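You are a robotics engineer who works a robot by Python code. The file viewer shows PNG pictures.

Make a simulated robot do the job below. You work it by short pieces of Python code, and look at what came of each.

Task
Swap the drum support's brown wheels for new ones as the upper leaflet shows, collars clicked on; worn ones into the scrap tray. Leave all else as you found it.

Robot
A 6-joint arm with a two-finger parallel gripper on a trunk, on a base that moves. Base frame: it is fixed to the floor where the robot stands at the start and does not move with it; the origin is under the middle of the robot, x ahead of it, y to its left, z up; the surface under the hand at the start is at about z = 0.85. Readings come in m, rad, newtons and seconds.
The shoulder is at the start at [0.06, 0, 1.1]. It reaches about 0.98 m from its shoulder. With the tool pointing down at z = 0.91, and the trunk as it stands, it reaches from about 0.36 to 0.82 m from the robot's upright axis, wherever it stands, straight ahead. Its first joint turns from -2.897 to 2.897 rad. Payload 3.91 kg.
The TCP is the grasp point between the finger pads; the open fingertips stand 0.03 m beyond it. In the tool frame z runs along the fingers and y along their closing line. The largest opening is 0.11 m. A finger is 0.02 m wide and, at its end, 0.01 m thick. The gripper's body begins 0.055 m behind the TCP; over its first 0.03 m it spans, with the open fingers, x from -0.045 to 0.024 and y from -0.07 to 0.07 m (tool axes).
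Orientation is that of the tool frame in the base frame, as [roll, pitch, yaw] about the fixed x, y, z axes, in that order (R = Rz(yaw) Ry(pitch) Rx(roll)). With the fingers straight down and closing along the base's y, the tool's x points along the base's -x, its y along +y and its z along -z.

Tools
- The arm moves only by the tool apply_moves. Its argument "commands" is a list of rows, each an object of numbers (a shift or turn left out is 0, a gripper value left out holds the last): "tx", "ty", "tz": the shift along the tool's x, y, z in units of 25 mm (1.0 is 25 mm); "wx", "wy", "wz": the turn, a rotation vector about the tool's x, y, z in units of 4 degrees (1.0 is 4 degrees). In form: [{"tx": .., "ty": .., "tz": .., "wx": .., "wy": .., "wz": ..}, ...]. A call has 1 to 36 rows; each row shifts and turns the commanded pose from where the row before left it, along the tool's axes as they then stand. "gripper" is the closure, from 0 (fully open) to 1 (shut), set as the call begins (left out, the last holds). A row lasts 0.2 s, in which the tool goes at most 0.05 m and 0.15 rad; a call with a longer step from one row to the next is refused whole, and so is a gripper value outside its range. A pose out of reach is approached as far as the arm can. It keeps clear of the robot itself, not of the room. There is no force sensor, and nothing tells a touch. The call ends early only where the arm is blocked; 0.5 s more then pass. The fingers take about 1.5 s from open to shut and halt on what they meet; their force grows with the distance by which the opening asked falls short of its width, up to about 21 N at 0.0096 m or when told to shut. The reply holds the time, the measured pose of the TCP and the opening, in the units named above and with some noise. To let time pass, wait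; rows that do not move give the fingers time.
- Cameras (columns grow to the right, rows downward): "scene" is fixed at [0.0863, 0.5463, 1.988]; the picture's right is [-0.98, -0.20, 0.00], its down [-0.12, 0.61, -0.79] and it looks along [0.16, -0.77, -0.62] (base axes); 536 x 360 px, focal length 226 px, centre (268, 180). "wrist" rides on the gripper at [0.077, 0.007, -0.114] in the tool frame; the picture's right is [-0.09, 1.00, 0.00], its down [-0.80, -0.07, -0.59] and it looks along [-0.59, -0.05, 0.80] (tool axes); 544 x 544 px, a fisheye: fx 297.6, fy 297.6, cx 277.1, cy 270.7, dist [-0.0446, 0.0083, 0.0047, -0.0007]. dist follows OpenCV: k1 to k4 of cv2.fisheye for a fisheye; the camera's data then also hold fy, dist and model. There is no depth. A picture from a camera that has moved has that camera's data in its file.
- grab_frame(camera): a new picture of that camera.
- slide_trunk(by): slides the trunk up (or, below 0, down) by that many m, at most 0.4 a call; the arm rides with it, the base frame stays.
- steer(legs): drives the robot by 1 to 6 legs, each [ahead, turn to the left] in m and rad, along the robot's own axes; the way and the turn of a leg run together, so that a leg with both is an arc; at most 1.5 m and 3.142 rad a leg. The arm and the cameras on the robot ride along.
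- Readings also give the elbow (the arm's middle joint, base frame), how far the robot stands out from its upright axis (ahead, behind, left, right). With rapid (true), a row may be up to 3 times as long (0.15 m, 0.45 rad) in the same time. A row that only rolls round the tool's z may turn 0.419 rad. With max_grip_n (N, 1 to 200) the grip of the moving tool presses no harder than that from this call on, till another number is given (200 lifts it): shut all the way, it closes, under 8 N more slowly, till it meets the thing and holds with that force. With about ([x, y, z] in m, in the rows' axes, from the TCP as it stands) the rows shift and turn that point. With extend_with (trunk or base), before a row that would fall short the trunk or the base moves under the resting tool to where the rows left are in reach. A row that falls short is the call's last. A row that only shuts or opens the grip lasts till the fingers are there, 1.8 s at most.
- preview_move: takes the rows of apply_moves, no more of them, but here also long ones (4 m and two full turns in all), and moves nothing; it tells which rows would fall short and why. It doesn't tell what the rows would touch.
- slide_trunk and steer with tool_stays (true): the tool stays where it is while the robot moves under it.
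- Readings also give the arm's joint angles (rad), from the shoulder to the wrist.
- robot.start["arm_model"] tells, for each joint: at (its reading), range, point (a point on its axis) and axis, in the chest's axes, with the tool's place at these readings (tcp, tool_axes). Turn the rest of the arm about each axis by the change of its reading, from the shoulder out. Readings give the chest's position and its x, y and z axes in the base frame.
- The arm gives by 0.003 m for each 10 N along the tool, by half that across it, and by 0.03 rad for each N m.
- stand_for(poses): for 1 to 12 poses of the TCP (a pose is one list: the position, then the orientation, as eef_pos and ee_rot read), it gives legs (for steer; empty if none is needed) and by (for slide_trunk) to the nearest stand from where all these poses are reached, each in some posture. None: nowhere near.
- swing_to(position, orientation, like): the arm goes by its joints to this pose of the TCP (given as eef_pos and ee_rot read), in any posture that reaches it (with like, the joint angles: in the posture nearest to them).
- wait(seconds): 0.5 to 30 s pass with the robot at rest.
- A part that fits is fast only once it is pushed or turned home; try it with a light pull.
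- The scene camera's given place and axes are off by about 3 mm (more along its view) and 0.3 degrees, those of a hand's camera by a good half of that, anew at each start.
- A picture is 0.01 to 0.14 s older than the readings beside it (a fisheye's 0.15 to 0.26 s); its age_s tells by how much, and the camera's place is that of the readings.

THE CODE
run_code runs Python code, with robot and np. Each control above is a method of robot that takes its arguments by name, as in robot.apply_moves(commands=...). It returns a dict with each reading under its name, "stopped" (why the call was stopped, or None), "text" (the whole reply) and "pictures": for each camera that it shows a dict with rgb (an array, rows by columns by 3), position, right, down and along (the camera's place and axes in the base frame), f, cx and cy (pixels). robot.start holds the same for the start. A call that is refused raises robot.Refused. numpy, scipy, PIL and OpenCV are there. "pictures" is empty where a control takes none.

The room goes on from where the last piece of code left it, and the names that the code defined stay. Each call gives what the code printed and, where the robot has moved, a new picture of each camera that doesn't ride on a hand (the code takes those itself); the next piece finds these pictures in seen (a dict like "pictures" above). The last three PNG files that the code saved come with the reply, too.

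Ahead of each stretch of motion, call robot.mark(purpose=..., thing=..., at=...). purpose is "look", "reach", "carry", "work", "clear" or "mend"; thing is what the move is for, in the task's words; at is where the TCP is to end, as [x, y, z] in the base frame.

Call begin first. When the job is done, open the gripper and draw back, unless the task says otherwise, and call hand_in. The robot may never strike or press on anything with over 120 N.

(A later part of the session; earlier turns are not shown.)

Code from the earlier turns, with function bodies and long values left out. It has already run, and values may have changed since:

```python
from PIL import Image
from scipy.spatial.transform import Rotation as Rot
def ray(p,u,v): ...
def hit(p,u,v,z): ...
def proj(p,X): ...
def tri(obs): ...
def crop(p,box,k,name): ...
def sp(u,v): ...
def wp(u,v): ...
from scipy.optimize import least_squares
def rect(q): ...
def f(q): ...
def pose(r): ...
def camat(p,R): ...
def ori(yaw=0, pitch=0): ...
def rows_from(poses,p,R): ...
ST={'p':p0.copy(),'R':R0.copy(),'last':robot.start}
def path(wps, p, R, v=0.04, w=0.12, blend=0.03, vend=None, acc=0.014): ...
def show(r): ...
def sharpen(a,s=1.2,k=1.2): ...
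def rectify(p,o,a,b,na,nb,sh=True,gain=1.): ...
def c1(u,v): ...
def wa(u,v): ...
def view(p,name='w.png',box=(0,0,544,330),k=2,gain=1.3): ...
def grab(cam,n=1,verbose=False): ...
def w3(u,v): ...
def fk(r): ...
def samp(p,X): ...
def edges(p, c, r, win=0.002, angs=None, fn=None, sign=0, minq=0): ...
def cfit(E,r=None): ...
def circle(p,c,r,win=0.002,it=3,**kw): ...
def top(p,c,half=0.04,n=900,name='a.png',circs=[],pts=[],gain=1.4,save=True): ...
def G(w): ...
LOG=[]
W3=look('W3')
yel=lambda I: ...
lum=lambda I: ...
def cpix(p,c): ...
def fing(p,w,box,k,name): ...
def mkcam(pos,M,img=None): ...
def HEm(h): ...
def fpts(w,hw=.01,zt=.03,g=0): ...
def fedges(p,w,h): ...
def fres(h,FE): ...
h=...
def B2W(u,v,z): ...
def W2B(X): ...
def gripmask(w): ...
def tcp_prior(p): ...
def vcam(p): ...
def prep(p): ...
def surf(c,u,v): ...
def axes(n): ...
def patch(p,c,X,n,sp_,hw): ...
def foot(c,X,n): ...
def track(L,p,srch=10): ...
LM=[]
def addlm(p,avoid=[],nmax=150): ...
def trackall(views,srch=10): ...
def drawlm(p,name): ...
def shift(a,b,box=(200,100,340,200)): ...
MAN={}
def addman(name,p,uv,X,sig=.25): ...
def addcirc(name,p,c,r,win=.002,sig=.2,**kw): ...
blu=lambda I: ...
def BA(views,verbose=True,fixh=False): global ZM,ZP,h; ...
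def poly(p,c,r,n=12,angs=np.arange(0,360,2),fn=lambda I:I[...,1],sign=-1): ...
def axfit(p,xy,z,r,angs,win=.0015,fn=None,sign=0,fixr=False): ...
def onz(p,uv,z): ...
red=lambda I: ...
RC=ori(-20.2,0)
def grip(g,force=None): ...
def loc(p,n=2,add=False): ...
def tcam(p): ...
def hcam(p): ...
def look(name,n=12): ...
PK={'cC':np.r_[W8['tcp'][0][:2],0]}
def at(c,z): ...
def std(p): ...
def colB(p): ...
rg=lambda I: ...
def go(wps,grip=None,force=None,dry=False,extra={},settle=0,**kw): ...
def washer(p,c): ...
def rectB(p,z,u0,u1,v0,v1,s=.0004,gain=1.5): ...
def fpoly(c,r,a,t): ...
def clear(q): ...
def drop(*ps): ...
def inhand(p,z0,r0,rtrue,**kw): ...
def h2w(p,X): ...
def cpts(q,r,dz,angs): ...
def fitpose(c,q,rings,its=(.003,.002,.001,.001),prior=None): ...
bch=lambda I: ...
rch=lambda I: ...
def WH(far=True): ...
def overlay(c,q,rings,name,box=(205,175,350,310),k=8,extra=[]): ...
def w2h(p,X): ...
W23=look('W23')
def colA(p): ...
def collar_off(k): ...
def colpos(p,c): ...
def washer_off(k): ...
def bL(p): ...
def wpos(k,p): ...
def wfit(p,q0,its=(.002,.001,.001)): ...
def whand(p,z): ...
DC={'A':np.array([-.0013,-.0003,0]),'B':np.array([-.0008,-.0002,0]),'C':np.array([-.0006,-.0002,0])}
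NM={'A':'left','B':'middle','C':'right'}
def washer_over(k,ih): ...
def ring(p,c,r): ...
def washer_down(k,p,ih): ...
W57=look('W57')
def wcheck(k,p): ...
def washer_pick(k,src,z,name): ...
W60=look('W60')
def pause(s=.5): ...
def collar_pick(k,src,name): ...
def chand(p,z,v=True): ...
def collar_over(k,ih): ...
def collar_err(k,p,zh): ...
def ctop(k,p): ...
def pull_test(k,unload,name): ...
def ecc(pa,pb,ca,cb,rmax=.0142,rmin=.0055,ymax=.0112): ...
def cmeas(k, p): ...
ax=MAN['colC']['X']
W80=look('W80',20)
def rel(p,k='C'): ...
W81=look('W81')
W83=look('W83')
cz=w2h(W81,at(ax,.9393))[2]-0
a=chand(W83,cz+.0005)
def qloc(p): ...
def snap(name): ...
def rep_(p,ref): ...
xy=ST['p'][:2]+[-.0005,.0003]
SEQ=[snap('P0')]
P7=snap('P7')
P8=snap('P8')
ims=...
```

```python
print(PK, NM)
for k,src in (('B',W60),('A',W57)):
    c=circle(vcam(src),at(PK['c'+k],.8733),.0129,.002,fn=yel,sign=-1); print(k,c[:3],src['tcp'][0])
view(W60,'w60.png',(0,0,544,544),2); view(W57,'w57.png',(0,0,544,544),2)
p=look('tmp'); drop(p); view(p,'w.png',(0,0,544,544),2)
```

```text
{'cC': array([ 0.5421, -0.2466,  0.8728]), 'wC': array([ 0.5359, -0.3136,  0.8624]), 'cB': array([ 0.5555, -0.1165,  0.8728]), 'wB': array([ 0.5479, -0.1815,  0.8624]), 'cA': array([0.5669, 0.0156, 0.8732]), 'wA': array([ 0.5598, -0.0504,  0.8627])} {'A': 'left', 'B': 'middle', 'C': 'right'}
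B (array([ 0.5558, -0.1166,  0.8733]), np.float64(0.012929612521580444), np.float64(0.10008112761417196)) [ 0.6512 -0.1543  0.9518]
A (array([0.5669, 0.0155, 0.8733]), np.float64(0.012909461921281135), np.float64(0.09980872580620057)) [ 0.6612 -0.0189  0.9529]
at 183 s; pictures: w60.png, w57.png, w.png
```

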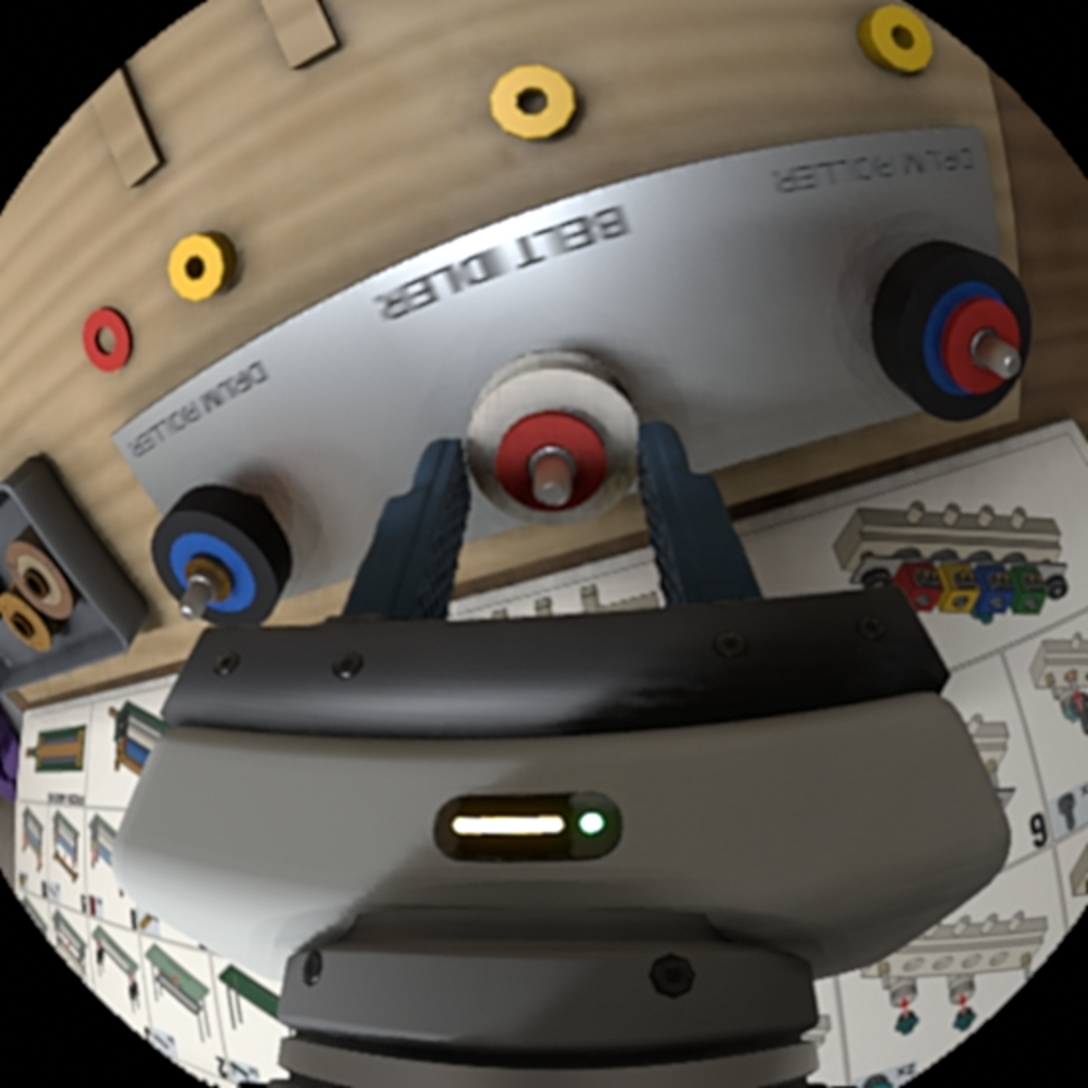

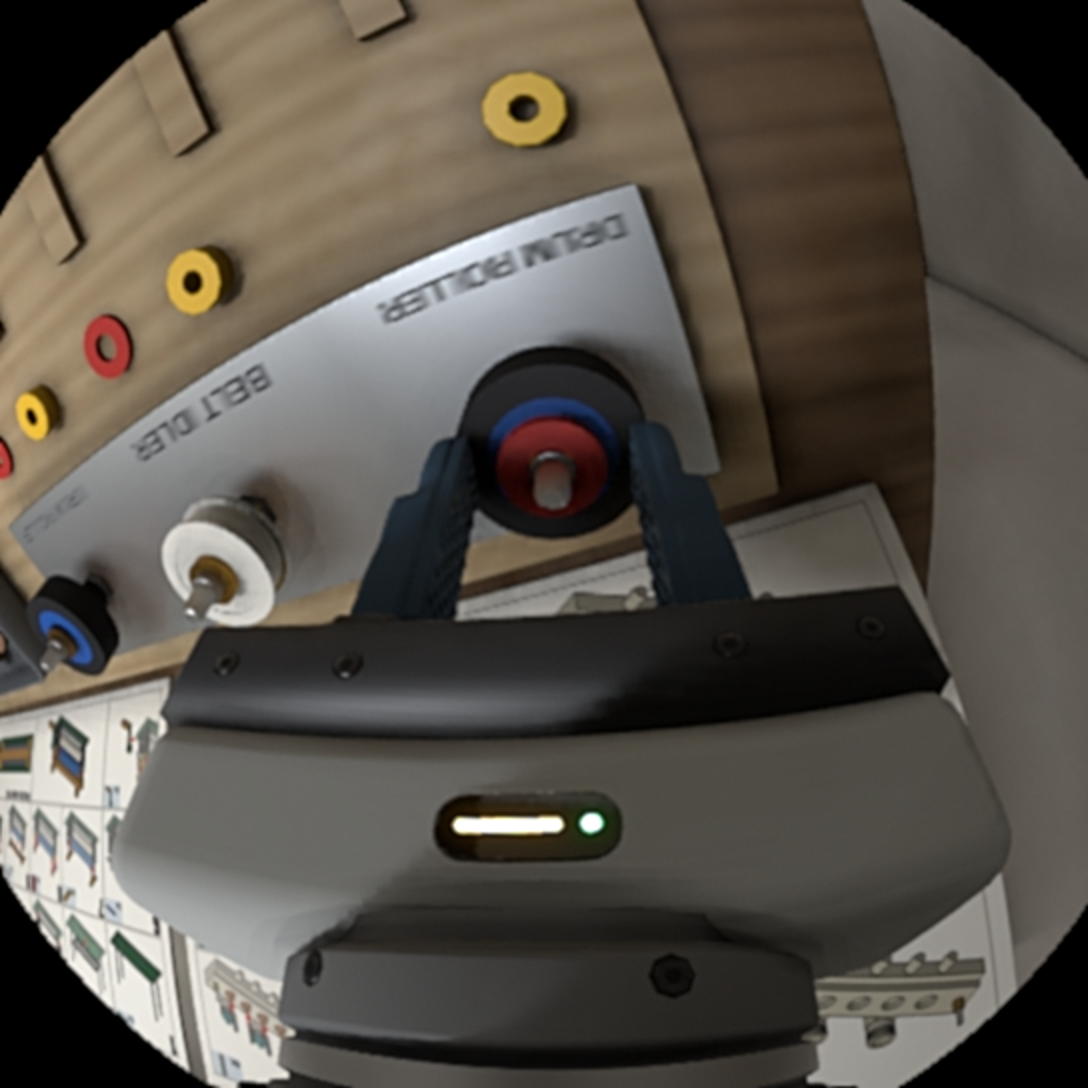

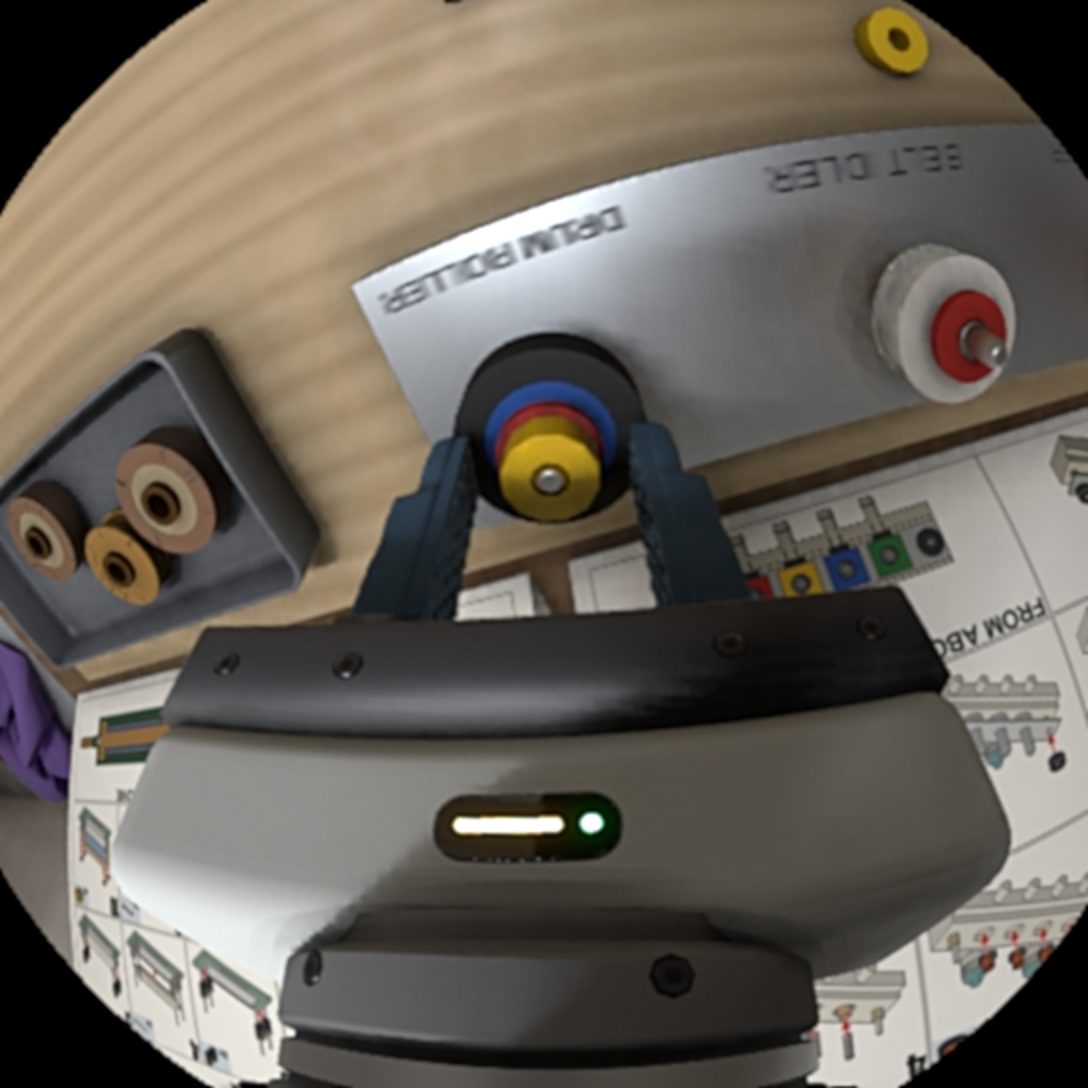

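```python
W90=collar_pick('B',W60,'W90')
zh=.8728-W90['tcp'][0][2]; ih=chand(W90,zh); print(zh,ih)
view(W90,'w.png',(120,100,430,330),3)
```

```text
t 186.4 pos [ 0.5548 -0.1167  0.8944] err mm [-2.1 -0.3 -0.8] rot err deg [0.11 0.2  0.28] w 0.0425 stopped None
t 187.2 pos [ 0.557  -0.1166  0.8946] err mm [ 0.1 -0.2 -0.6] rot err deg [0.04 0.17 0.06] w 0.0246 stopped None
W90 42; W90 43; W90 n 43 res 0.18 dprior [ 0.6  0.2 -0.6] [-0.02  0.02  0.08] dcmd (array([-0.73,  0.64, -0.83]), array([0.05, 0.2 , 0.2 ]))
h [ 0.95  0.18  1.    0.8   2.69 -5.08 -0.39 -0.06  0.64] ZM 0.8615 0.0007 ZP 0.8772 0.0006 290
  colC [ 0.6391 -0.2882  0.9393] [0.6 0.3 1.2]
  colB [ 0.6505 -0.1538  0.9397] [0.3 0.2 0.7]
  colA [ 0.6623 -0.0194  0.9398] [0.3 0.2 0.6]
  blueR [ 0.4736 -0.3131  0.8822] [0.3 0.2 0.7]
  white [ 0.4863 -0.6038  0.8852] [0.5 1.3 1.4]
  pc [ 0.572  -0.3322  0.8766] [0.4 1.1 3.2]
  s1 [ 0.4929 -0.2588  0.866 ] [0.4 0.4 1.4]
  s1b [ 0.4936 -0.2417  0.8632] [0.3 0.3 1.1]
  blueL [ 0.4978 -0.0524  0.8826] [0.3 0.2 0.7]
[ 0.5562 -0.1158  0.8944] [ 0.5558 -0.1166  0.8733]
W90 hole [  0.59   0.01 -21.57] 4.748 0.09 rim [  0.08   0.05 -21.57] 12.981 0.18
-0.02156596382207221 [ 0.0006  0.     -0.0216]
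at 187 s; pictures: scene, w.png
```

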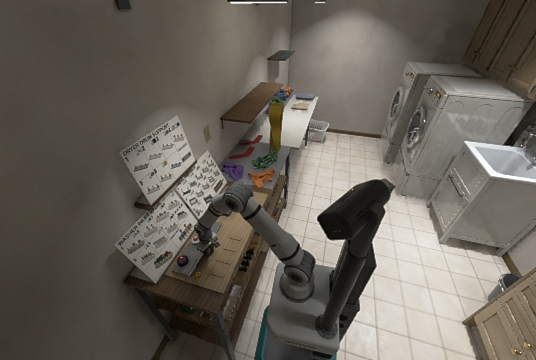

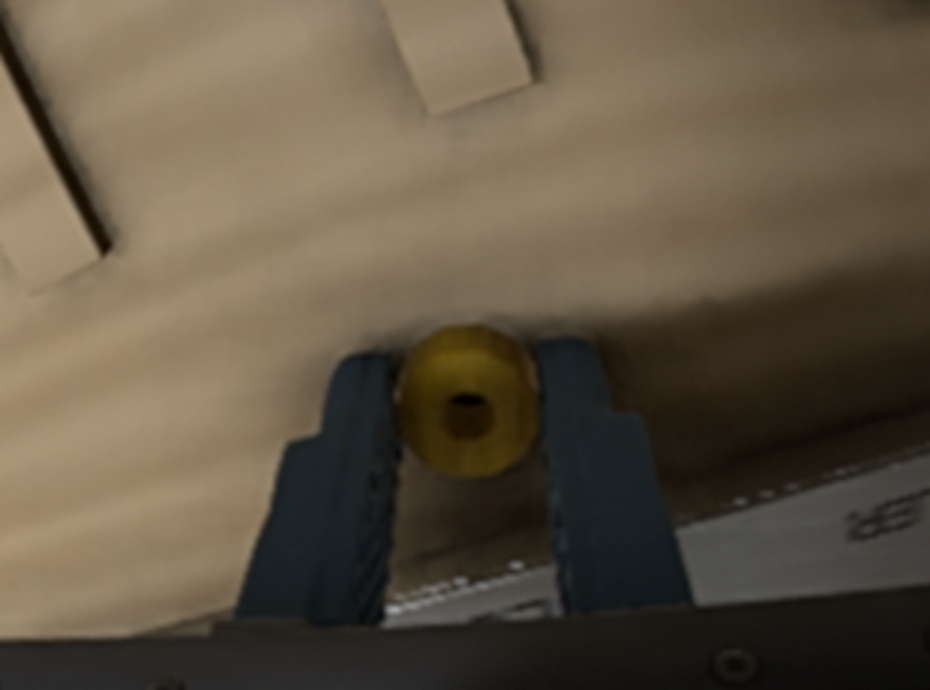

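```python
ih[1]=0
collar_over('B',ih)
W91=look('W91'); loc(W91,1); d=collar_err('B',W91,zh)
view(W91,'w.png',(170,130,380,300),4)
```

```text
t 190.1 pos [ 0.6484 -0.1529  0.9745] err mm [-2.4  0.5 -0.6] rot err deg [0.04 0.17 0.06] w 0.0246 stopped None
W91 87; W91 85; W91 n 85 res 0.09 dprior [ 0.7  0.  -0.1] [ 0.04  0.   -0.02] dcmd (array([-1.64,  0.08, -0.76]), array([0.1 , 0.2 , 0.15]))
h [ 0.95  0.17  0.99  0.76  2.72 -5.11 -0.39 -0.06  0.64] ZM 0.8616 0.0007 ZP 0.8772 0.0006 291
  colC [ 0.6391 -0.2882  0.9393] [0.6 0.3 1.2]
  colB [ 0.6505 -0.1538  0.9397] [0.3 0.2 0.7]
  colA [ 0.6623 -0.0194  0.9398] [0.3 0.2 0.6]
  blueR [ 0.4736 -0.3131  0.8822] [0.3 0.2 0.7]
  white [ 0.4863 -0.6037  0.8853] [0.5 1.3 1.4]
  pc [ 0.572  -0.3322  0.8767] [0.4 1.1 3.2]
  s1 [ 0.4929 -0.2588  0.866 ] [0.4 0.4 1.4]
  s1b [ 0.4936 -0.2417  0.8632] [0.3 0.3 1.1]
  blueL [ 0.4978 -0.0524  0.8826] [0.3 0.2 0.7]
W91 hole [ -0.63  -0.1  -21.57] 3.891 0.2 rim [ -0.37   0.03 -21.57] 12.358 0.18
bottom [ 0.6484 -0.1531  0.9407] to go [ 2.1147 -0.6623 -1.0391] in hand axes [2.2176 0.1022]
at 190 s; pictures: scene, w.png
```

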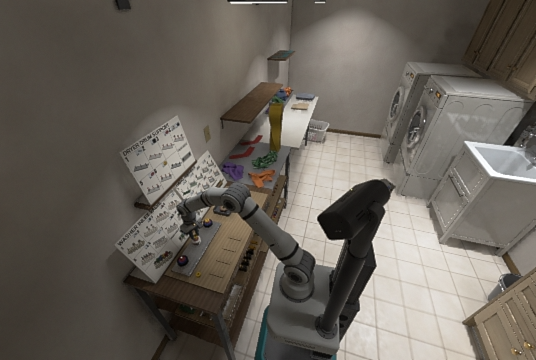

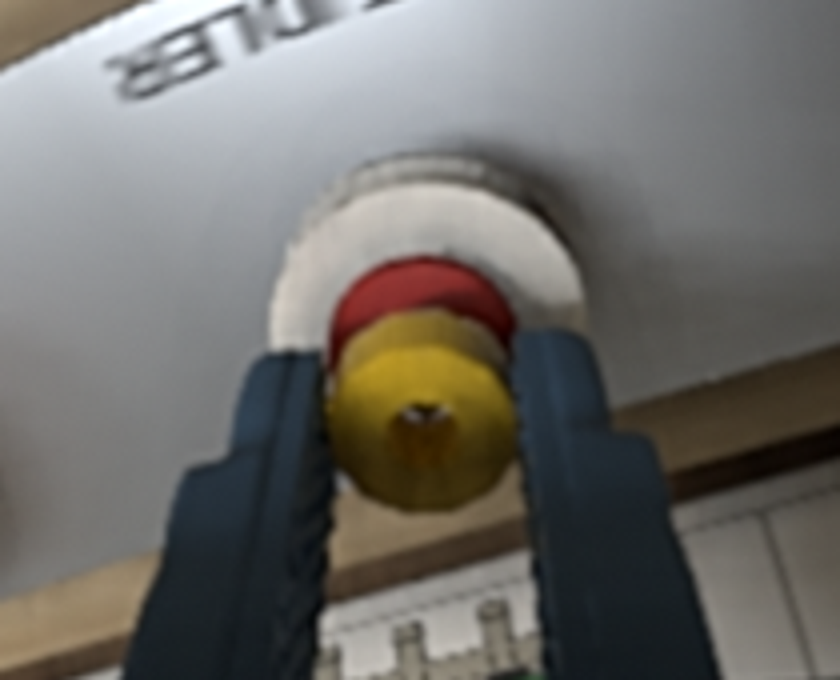

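```python
def hv(p,z,name=None,gain=1.6,circs=[]):
    return top(hcam(p),(0,0,z),half=.02,n=600,save=False,gain=gain,circs=circs)
ims=[hv(W90,zh,gain=2.6,circs=[((.0006,0,zh),.0047),((.0003,0,zh),.0129)]),hv(W91,zh,gain=1.5,circs=[((.0006,0,zh),.0047),((.0003,0,zh),.0129)])]
Image.fromarray(np.hstack(ims)).save('a.png')
for p in (W90,W91):
  c=hcam(p)
  for nm,fn,sg in (('g',lambda I:I[...,1],1),('yel',yel,1),('rch',rch,1)):
    a=circle(c,(0.0005,0,zh),.0047,.0012,fn=fn,sign=sg); print(p['name'],nm,'hole',np.round(a[0]*1000,2),round(a[1]*1000,2),round(a[2],2))
  for nm,fn in (('yel',yel),('rch',rch)):
    b=circle(c,(0.0005,0,zh),.0129,.0012,fn=fn,sign=-1,angs=np.r_[-65:66:3,115:246:3]); print(p['name'],nm,'rim',np.round(b[0]*1000,2),round(b[1]*1000,2),round(b[2],2))
print([q['name'] for q in LOG][-25:])
```

```text
W90 g hole [  0.58   0.03 -21.57] 4.74 0.07
W90 yel hole [  0.64  -0.06 -21.57] 4.6 0.12
W90 rch hole [  0.58   0.03 -21.57] 4.75 0.12
W90 yel rim [  0.09   0.04 -21.57] 12.99 0.18
W90 rch rim [  0.49  -0.61 -21.57] 13.05 0.22
W91 g hole [ -0.15  -0.02 -21.57] 4.29 0.18
W91 yel hole [ -0.81  -0.01 -21.57] 3.74 0.26
W91 rch hole [ -0.64  -0.13 -21.57] 3.88 0.22
W91 yel rim [ -0.37   0.03 -21.57] 12.35 0.17
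W91 rch rim [  2.04  -0.17 -21.57] 14.28 0.2
['W61', 'W62', 'W63', 'W64', 'W65', 'W66', 'W67', 'W68', 'W69', 'W70', 'W71', 'W72', 'W73', 'W74', 'W75', 'W76', 'W77', 'W78', 'W79', 'W80', 'W81', 'W82', 'W83', 'W90', 'W91']
at 190 s; pictures: a.png
```

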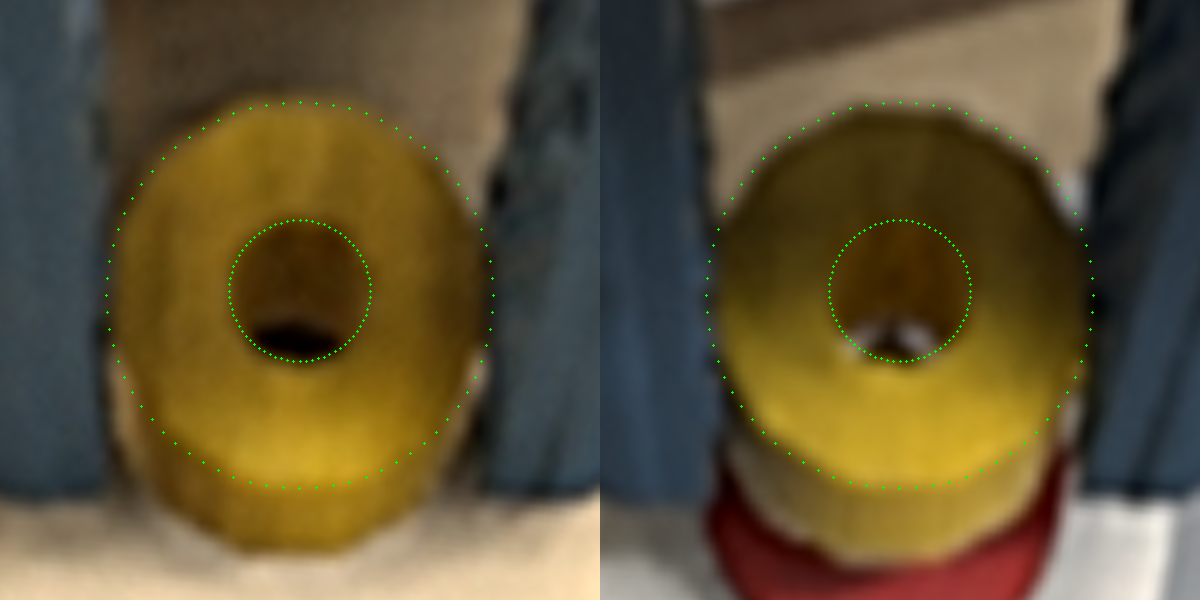

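```python
W92=look('W92'); loc(W92,1)
ihB=np.array([.0001,0,zh])
def cerr(k,p,ih):
    Xb=h2w(p,ih+[0,0,-.012]); d=MAN['col'+k]['X']-Xb; print(p['name'],'bottom',Xb,'to go',d*1000,'in hand axes',w2h(p,MAN['col'+k]['X'])[:2]*1000-ih[:2]*1000); return d
cerr('B',W91,ihB); d=cerr('B',W92,ihB); print(ST['p'],W92['tcp'][0])
ims=[hv(W91,zh,gain=1.5,circs=[((.0001,0,zh),.0047),((.0001,0,zh),.0129)]),hv(W92,zh,gain=1.5,circs=[((.0001,0,zh),.0047),((.0001,0,zh),.0129)])]
Image.fromarray(np.hstack(ims)).save('a.png')
```

```text
W92 90; W92 86; W92 n 86 res 0.08 dprior [ 0.7  0.  -0.1] [ 0.04  0.   -0.02] dcmd (array([-1.65,  0.09, -0.76]), array([0.1 , 0.2 , 0.15]))
h [ 0.95  0.16  0.99  0.72  2.76 -5.14 -0.39 -0.06  0.64] ZM 0.8616 0.0007 ZP 0.8772 0.0006 291
  colC [ 0.6391 -0.2882  0.9393] [0.6 0.3 1.2]
  colB [ 0.6505 -0.1538  0.9397] [0.3 0.2 0.7]
  colA [ 0.6622 -0.0194  0.9398] [0.3 0.2 0.6]
  blueR [ 0.4736 -0.3131  0.8822] [0.3 0.2 0.7]
  white [ 0.4863 -0.6038  0.8852] [0.5 1.3 1.4]
  pc [ 0.5719 -0.3321  0.8767] [0.4 1.1 3.2]
  s1 [ 0.4928 -0.2588  0.866 ] [0.4 0.4 1.4]
  s1b [ 0.4936 -0.2417  0.8632] [0.3 0.3 1.1]
  blueL [ 0.4978 -0.0524  0.8826] [0.3 0.2 0.7]
W91 bottom [ 0.6491 -0.1533  0.9407] to go [ 1.3914 -0.5109 -1.0278] in hand axes [ 1.4861 -0.0035]
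W92 bottom [ 0.6491 -0.1533  0.9407] to go [ 1.3908 -0.5141 -1.0305] in hand axes [ 1.4868 -0.0066]
[ 0.6508 -0.1534  0.9751] [ 0.6491 -0.1533  0.9743]
at 190 s; pictures: a.png
```

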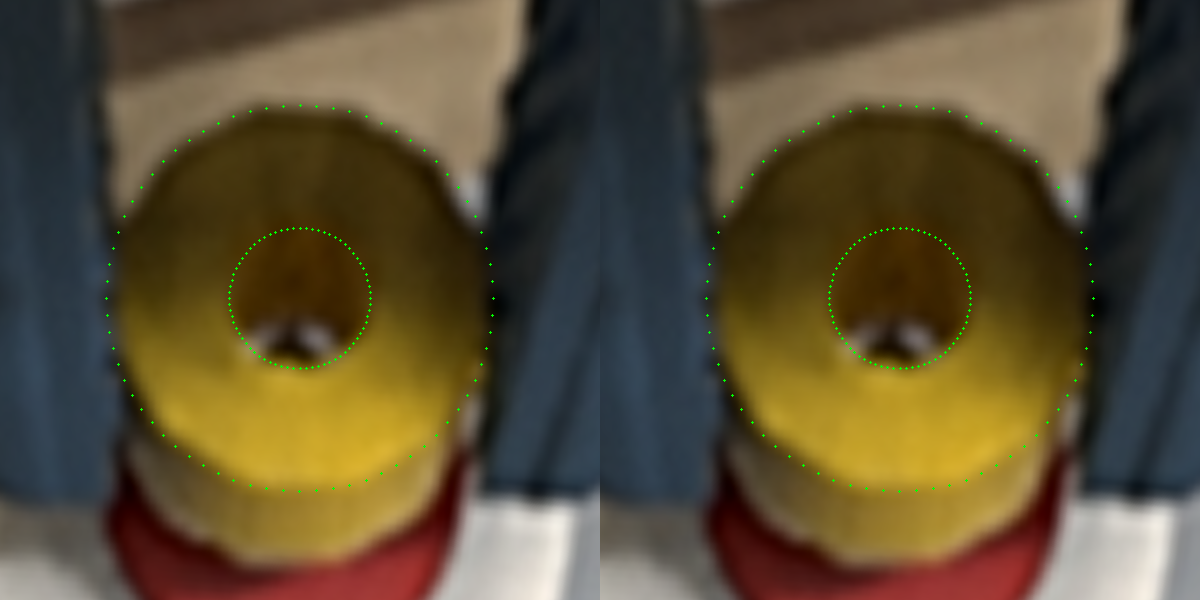

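```python
ax=MAN['colB']['X']
xy=ST['p'][:2]+d[:2]+[.0002,0]
zseat=ax[2]-zh+.0008   # commanded height at which the collar is at its original height
robot.mark(purpose='work',thing='middle collar onto its axle',at=[*xy,zseat-.005])
go([(np.r_[xy,ST['p'][2]],RC,.003)],acc=.004,settle=2)
W93=look('W93'); loc(W93,1); d=cerr('B',W93,ihB); print(zseat)
Image.fromarray(np.hstack([hv(W92,zh,gain=1.5),hv(W93,zh,gain=1.5,circs=[((.0001,0,zh),.0047),((.0001,0,zh),.0129)])])).save('a.png')
```

```text
t 191.0 pos [ 0.6509 -0.1553  0.9754] err mm [-1.5 -1.4  0.3] rot err deg [0.04 0.17 0.06] w 0.0246 stopped None
W93 86; W93 88; W93 n 88 res 0.09 dprior [ 0.4  0.7 -0.5] [ 0.04  0.04 -0.02] dcmd (array([-1.81, -0.08, -0.73]), array([0.07, 0.17, 0.15]))
h [ 0.94  0.15  0.97  0.65  2.8  -5.16 -0.39 -0.06  0.65] ZM 0.8616 0.0007 ZP 0.8772 0.0006 291
  colC [ 0.6391 -0.2882  0.9393] [0.6 0.3 1.2]
  colB [ 0.6505 -0.1538  0.9397] [0.3 0.2 0.7]
  colA [ 0.6622 -0.0194  0.9399] [0.3 0.2 0.6]
  blueR [ 0.4736 -0.313   0.8822] [0.3 0.2 0.7]
  white [ 0.4863 -0.6038  0.8852] [0.5 1.3 1.4]
  pc [ 0.5719 -0.3321  0.8767] [0.4 1.1 3.2]
  s1 [ 0.4928 -0.2588  0.866 ] [0.4 0.4 1.4]
  s1b [ 0.4936 -0.2417  0.8633] [0.3 0.3 1.1]
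  blueL [ 0.4977 -0.0524  0.8827] [0.3 0.2 0.7]
W93 bottom [ 0.6505 -0.154   0.9408] to go [-0.0698  0.1737 -1.0273] in hand axes [-0.1218  0.1391]
0.9620756070797825
at 191 s; pictures: scene, a.png
```

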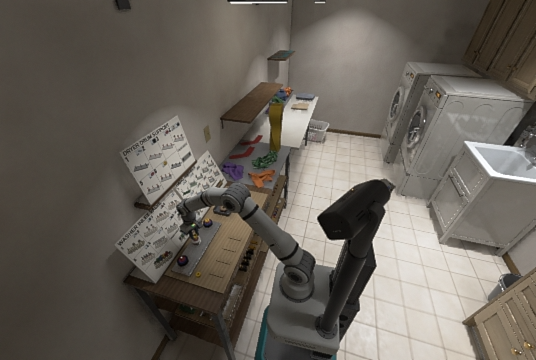

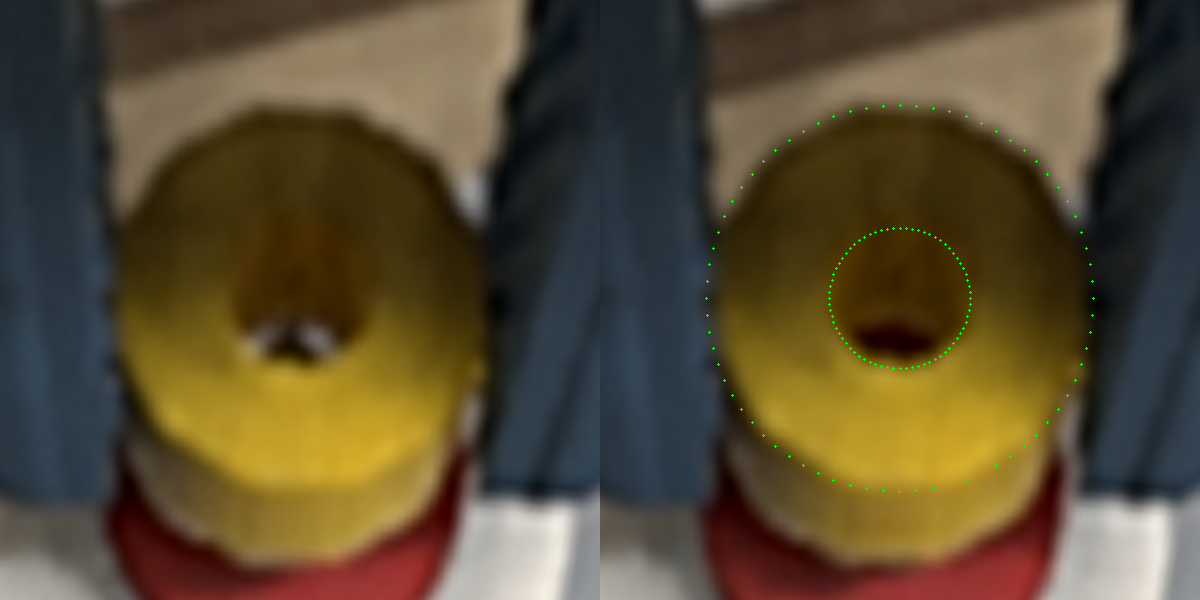

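```python
cmeas('B',W23); rel(W23,'B')
xy=ST['p'][:2]+[0,.0001]
go([(np.r_[xy,zseat+.0045],RC,.004)],acc=.004,settle=1)
Pa=snap('Pa'); dz=Pa['tcp'][0][2]-ST['p'][2]; print('dz',dz*1000, Pa['tcp'][0]); cmeas('B',Pa)
view(Pa,'w.png',(170,130,380,300),4)
if dz<0.0006:
    go([(np.r_[xy,zseat-.005],RC,.003)],acc=.004,settle=2)
    Pb=snap('Pb'); cmeas('B',Pb); rel(Pb,'B')
    Image.fromarray(np.hstack([hv(Pa,zh,gain=1.5),hv(Pb,zh,gain=1.5,circs=[((.0001,0,zh),.0047),((.0001,0,zh),.0129)])])).save('a.png')
```

```text
W23 top z: near edge 0.9390 hole 0.9404 | hand x at -22.3: 2.63 | tcp [ 0.6494 -0.1534  0.9603] dz cmd 0.59
W23 ahead mm: hole 0.39 rim -1.15 pin 0.63 tcp [ 0.6494 -0.1534  0.9603] dz cmd 0.59
t 192.2 pos [ 0.6515 -0.1529  0.967 ] err mm [-0.9  0.9  0.4] rot err deg [0.04 0.17 0.06] w 0.0246 stopped None
dz 0.5528745323685191 [ 0.6506 -0.1542  0.9671]
Pa top z: near edge 0.8800 hole 0.9416 | hand x at -22.3: -1.92 | tcp [ 0.6506 -0.1542  0.9671] dz cmd 0.55
t 193.5 pos [ 0.65   -0.1537  0.9598] err mm [-2.4  0.1  2.7] rot err deg [-0.13  0.23  0.17] w 0.0246 stopped None
Pb top z: near edge 0.9391 hole 0.9402 | hand x at -22.3: 1.07 | tcp [ 0.6503 -0.1536  0.9611] dz cmd 4.07
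Pb ahead mm: hole 0.36 rim 1.39 pin 0.63 tcp [ 0.6503 -0.1536  0.9611] dz cmd 4.07
at 194 s; pictures: scene, w.png, a.png
```

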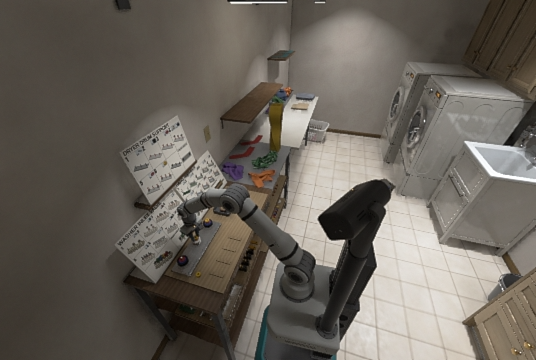

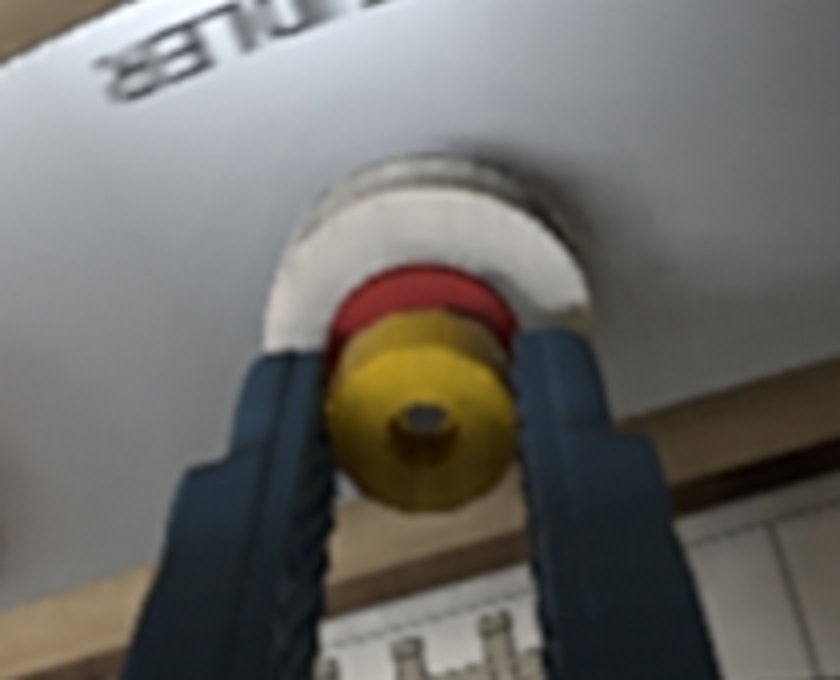

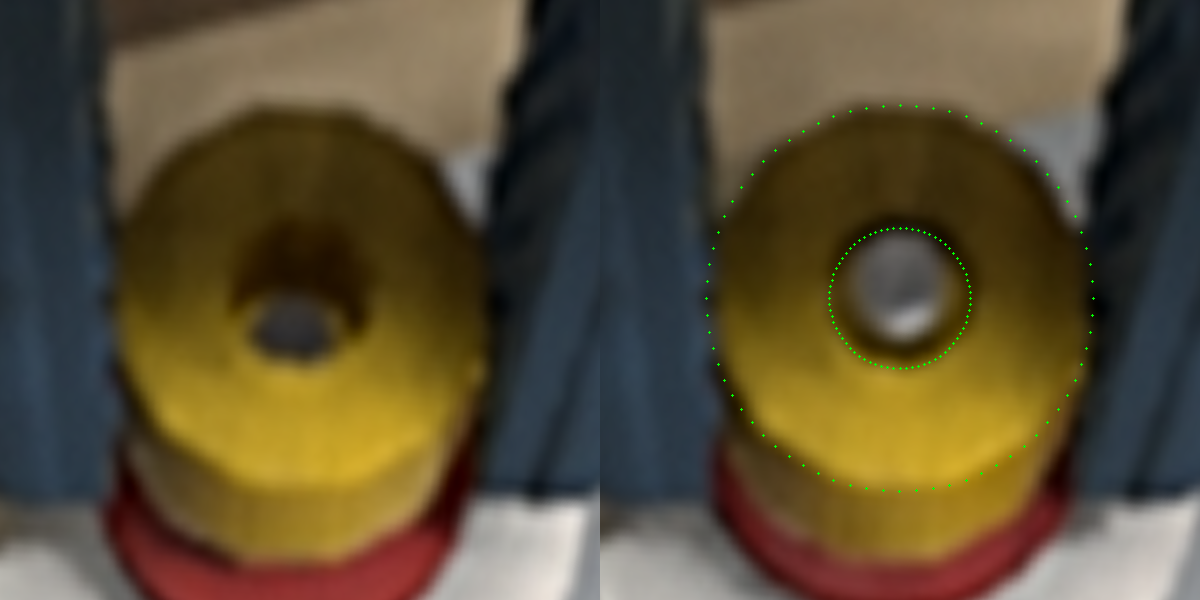

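```python
robot.mark(purpose='work',thing='middle collar: light pull check',at=[*xy,.9631])
go([(np.r_[xy,.9631],RC,.003)],acc=.004,settle=2)
Pc=snap('Pc'); cmeas('B',Pc); rel(Pc,'B')
Image.fromarray(np.hstack([hv(Pb,zh,gain=1.5),hv(Pc,zh,gain=1.5,circs=[((.0001,0,zh),.0047),((.0001,0,zh),.0129)])])).save('a.png')
```

```text
t 194.6 pos [ 0.65   -0.1538  0.9598] err mm [-2.4 -0.  -3.3] rot err deg [0.01 0.3  0.17] w 0.0246 stopped None
Pc top z: near edge 0.9391 hole 0.9402 | hand x at -22.3: 1.06 | tcp [ 0.6503 -0.1536  0.9611] dz cmd -1.96
Pc ahead mm: hole 0.36 rim 1.90 pin 0.61 tcp [ 0.6503 -0.1536  0.9611] dz cmd -1.96
at 195 s; pictures: scene, a.png
```

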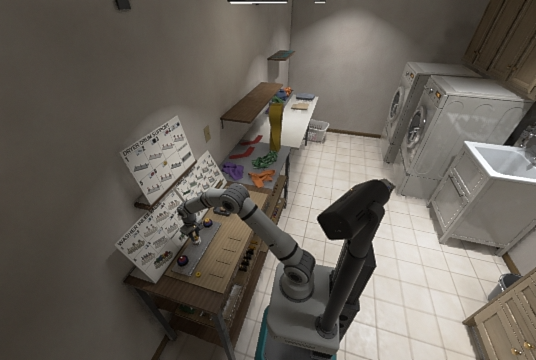

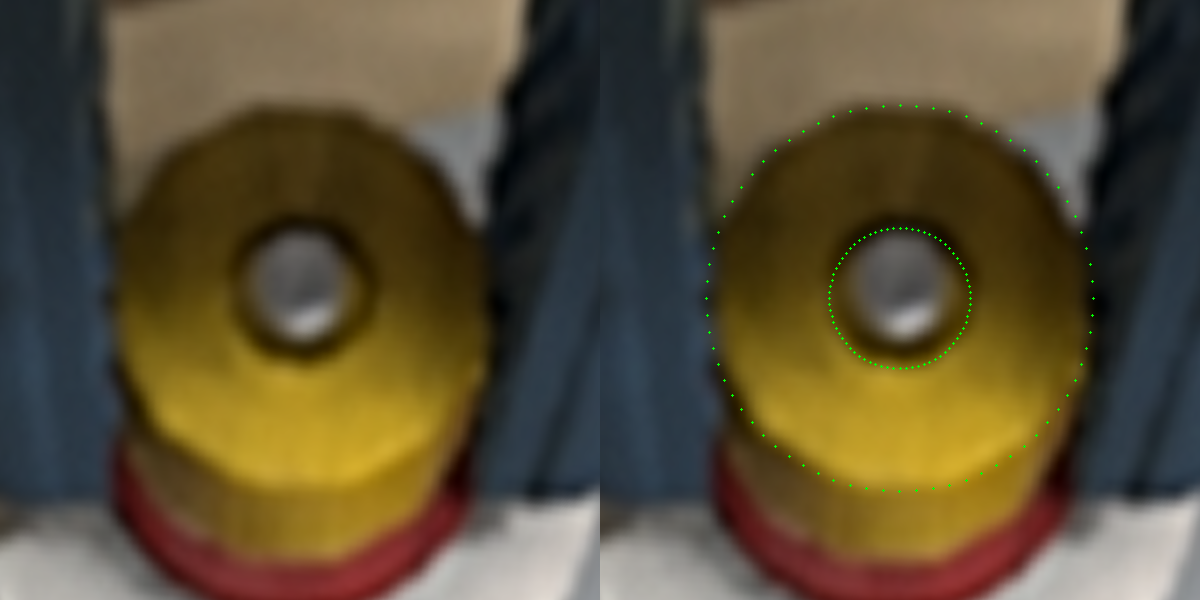

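```python
robot.mark(purpose='clear',thing='middle collar',at=ST['p'].tolist())
grip(G(.042))
Pd=snap('Pd'); cmeas('B',Pd); rel(Pd,'B'); cmeas('B',W23); rel(W23,'B')
axB=MAN['colB']['X']
Image.fromarray(np.hstack([top(vcam(q),axB,half=.025,n=600,save=False,gain=1.5) for q in (W23,Pd)])).save('a.png')
c=circle(vcam(Pd),at(PK['cA'],.8733),.0129,.002,fn=yel,sign=-1); print(c[:3])
```

```text
t 195.4 pos [ 0.6498 -0.1547  0.9623] err mm [-2.6 -0.9 -0.8] rot err deg [ 0.09 -0.03  0.11] w 0.0425 stopped None
Pd top z: near edge 0.9391 hole 0.9403 | hand x at -22.3: -0.63 | tcp [ 0.6506 -0.1538  0.9634] dz cmd 0.31
Pd ahead mm: hole 0.30 rim 1.39 pin 0.52 tcp [ 0.6506 -0.1538  0.9634] dz cmd 0.31
W23 top z: near edge 0.9390 hole 0.9404 | hand x at -22.3: 2.63 | tcp [ 0.6494 -0.1534  0.9603] dz cmd 0.59
W23 ahead mm: hole 0.39 rim -1.15 pin 0.63 tcp [ 0.6494 -0.1534  0.9603] dz cmd 0.59
(array([0.5667, 0.0149, 0.8733]), np.float64(0.012874392645759961), np.float64(0.10558135512620057))
at 195 s; pictures: scene, a.png
```

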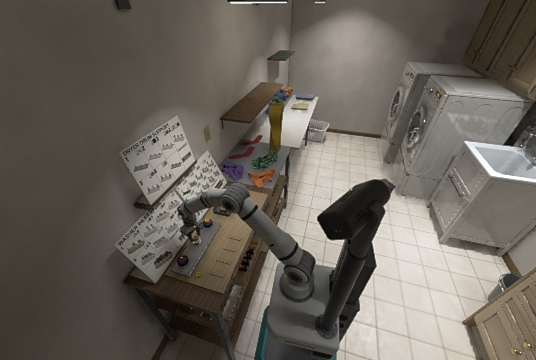

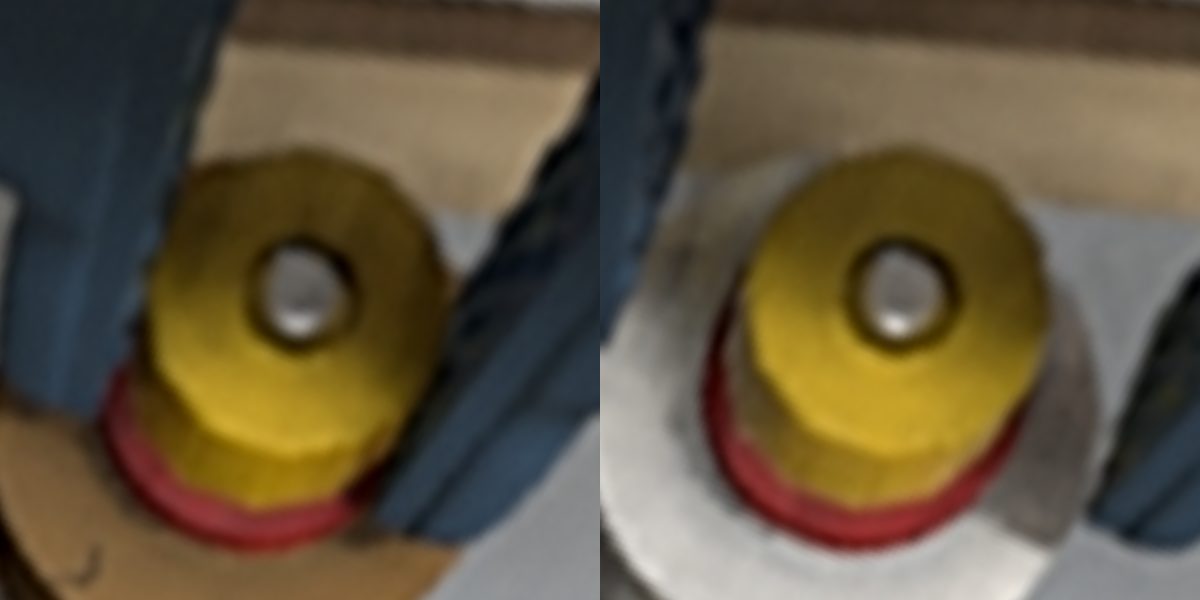

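```python
W94=collar_pick('A',W57,'W94')
zh=.8728-W94['tcp'][0][2]; ih=chand(W94,zh)
W95=look('W95'); loc(W95,1); zh=.8728-W95['tcp'][0][2]; ih=chand(W95,zh); print(zh,ih)
Image.fromarray(np.hstack([hv(q,zh,gain=2.2,circs=[(ih,.0047),(ih,.0129)]) for q in (W94,W95)])).save('a.png')
view(W95,'w.png',(120,100,430,330),3)
```

```text
t 198.4 pos [0.5665 0.016  0.8933] err mm [-1.9  0.3 -1.9] rot err deg [ 0.19 -0.07  0.11] w 0.0425 stopped None
t 199.4 pos [0.5666 0.016  0.8937] err mm [-1.8  0.3 -1.5] rot err deg [ 0.09 -0.03  0.11] w 0.0245 stopped None
W94 14; W94 14; W94 n 14 res 0.14 dprior [ 0.6 -0.6 -0. ] [ 0.01 -0.01 -0.02] dcmd (array([-1.18, -1.2 , -1.19]), array([ 0.11, -0.13,  0.16]))
h [ 0.93  0.14  0.97  0.63  2.9  -5.23 -0.39 -0.06  0.65] ZM 0.8616 0.0007 ZP 0.8772 0.0006 296
  colC [ 0.6391 -0.2882  0.9393] [0.6 0.3 1.2]
  colB [ 0.6505 -0.1538  0.9397] [0.3 0.2 0.7]
  colA [ 0.6622 -0.0194  0.9398] [0.3 0.2 0.6]
  blueR [ 0.4736 -0.3131  0.8822] [0.3 0.2 0.7]
  white [ 0.4863 -0.6038  0.8852] [0.5 1.3 1.4]
  pc [ 0.5719 -0.3322  0.8767] [0.4 1.1 3.2]
  s1 [ 0.4928 -0.2588  0.866 ] [0.4 0.4 1.4]
  s1b [ 0.4935 -0.2417  0.8632] [0.3 0.3 1.1]
  blueL [ 0.4977 -0.0524  0.8826] [0.3 0.2 0.7]
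[0.5673 0.0145 0.894 ] [0.5668 0.0154 0.8733]
W94 hole [ -0.03  -0.06 -21.21] 4.74 0.1 rim [ -0.77  -0.01 -21.21] 13.155 0.18
W95 15; W95 15; W95 n 15 res 0.09 dprior [ 0.6 -0.5  0.1] [ 0.01 -0.01 -0.02] dcmd (array([-1.23, -1.11, -1.06]), array([ 0.1 , -0.13,  0.16]))
h [ 0.93  0.14  0.96  0.64  2.92 -5.29 -0.39 -0.06  0.65] ZM 0.8616 0.0007 ZP 0.8771 0.0006 297
  colC [ 0.6391 -0.2882  0.9393] [0.6 0.3 1.2]
  colB [ 0.6505 -0.1538  0.9397] [0.3 0.2 0.7]
  colA [ 0.6622 -0.0193  0.9398] [0.3 0.2 0.6]
  blueR [ 0.4736 -0.3131  0.8822] [0.3 0.2 0.7]
  white [ 0.4863 -0.6038  0.8852] [0.5 1.3 1.4]
  pc [ 0.5719 -0.3322  0.8766] [0.4 1.1 3.2]
  s1 [ 0.4928 -0.2588  0.866 ] [0.4 0.4 1.4]
  s1b [ 0.4935 -0.2417  0.8632] [0.3 0.3 1.1]
  blueL [ 0.4977 -0.0524  0.8826] [0.3 0.2 0.7]
W95 hole [  0.01   0.   -21.34] 4.749 0.09 rim [ -0.74  -0.06 -21.34] 13.167 0.29
-0.021340193214823278 [ 0.      0.     -0.0213]
at 199 s; pictures: scene, a.png, w.png
```

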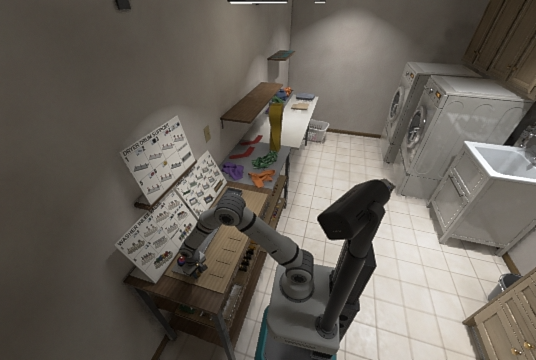

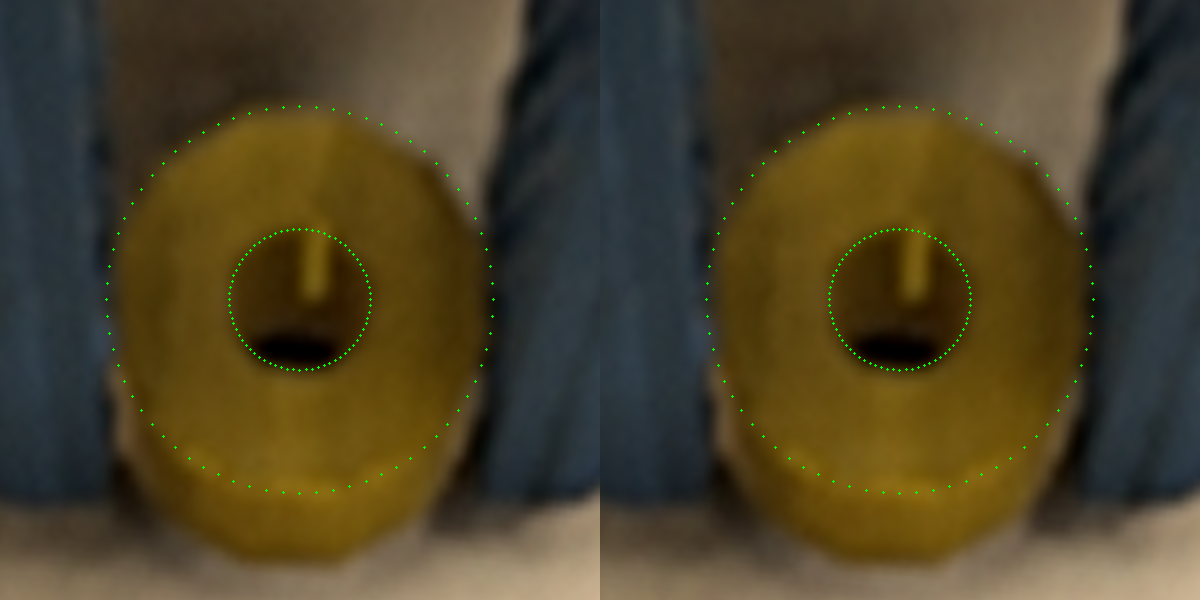

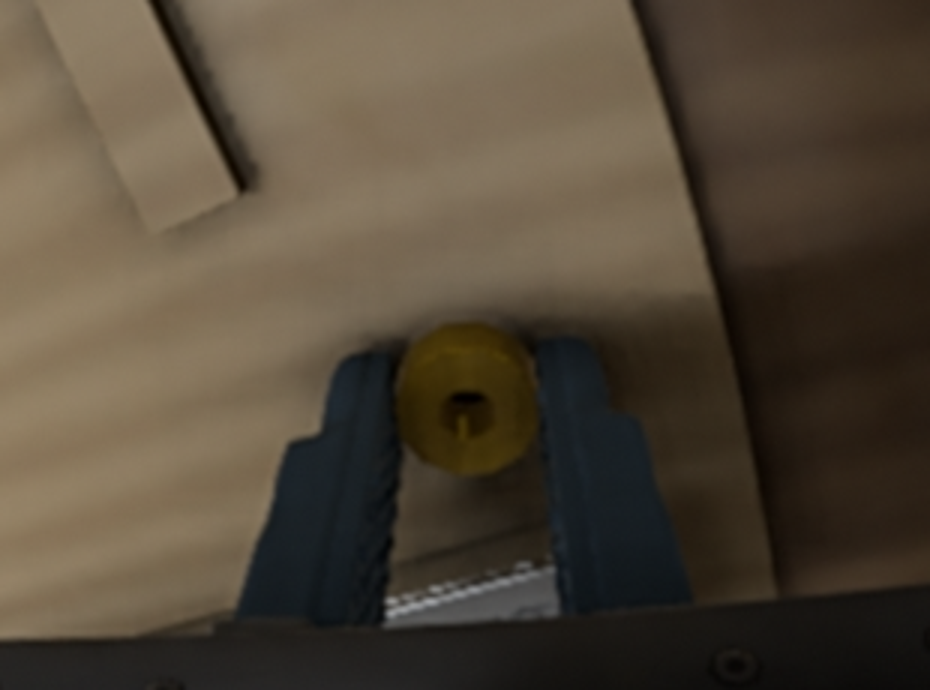

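```python
ihA=np.array([0,0,zh])
DC['A']=np.array([-.0017,-.0003,-.0003])
collar_over('A',ihA)
W96=look('W96'); loc(W96,1); d=cerr('A',W96,ihA)
Image.fromarray(np.hstack([hv(q,zh,gain=g_,circs=[(ihA,.0047),(ihA,.0129)]) for q,g_ in ((W95,2.2),(W96,1.5))])).save('a.png')
view(W96,'w.png',(170,130,380,300),4)
```

```text
t 202.3 pos [ 0.6634 -0.0189  0.9752] err mm [-0.5  0.1  0.1] rot err deg [ 0.09 -0.03  0.11] w 0.0245 stopped None
W96 54; W96 51; W96 n 51 res 0.07 dprior [-0.3 -0.1  0.2] [ 0.01 -0.03 -0.01] dcmd (array([-1.25, -0.37,  0.31]), array([ 0.13, -0.01,  0.14]))
h [ 0.93  0.14  0.97  0.64  2.9  -5.26 -0.39 -0.06  0.65] ZM 0.8615 0.0007 ZP 0.8771 0.0006 297
  colC [ 0.6391 -0.2882  0.9392] [0.6 0.3 1.2]
  colB [ 0.6505 -0.1538  0.9397] [0.3 0.2 0.7]
  colA [ 0.6622 -0.0193  0.9398] [0.3 0.2 0.6]
  blueR [ 0.4736 -0.3131  0.8822] [0.3 0.2 0.7]
  white [ 0.4863 -0.6039  0.8852] [0.5 1.3 1.4]
  pc [ 0.5719 -0.3322  0.8766] [0.4 1.1 3.2]
  s1 [ 0.4928 -0.2588  0.8659] [0.4 0.4 1.4]
  s1b [ 0.4935 -0.2417  0.8632] [0.3 0.3 1.1]
  blueL [ 0.4977 -0.0524  0.8826] [0.3 0.2 0.7]
W96 bottom [ 0.6627 -0.0193  0.9421] to go [-0.4321  0.0018 -2.318 ] in hand axes [-0.4049 -0.1516]
at 202 s; pictures: scene, a.png, w.png
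```

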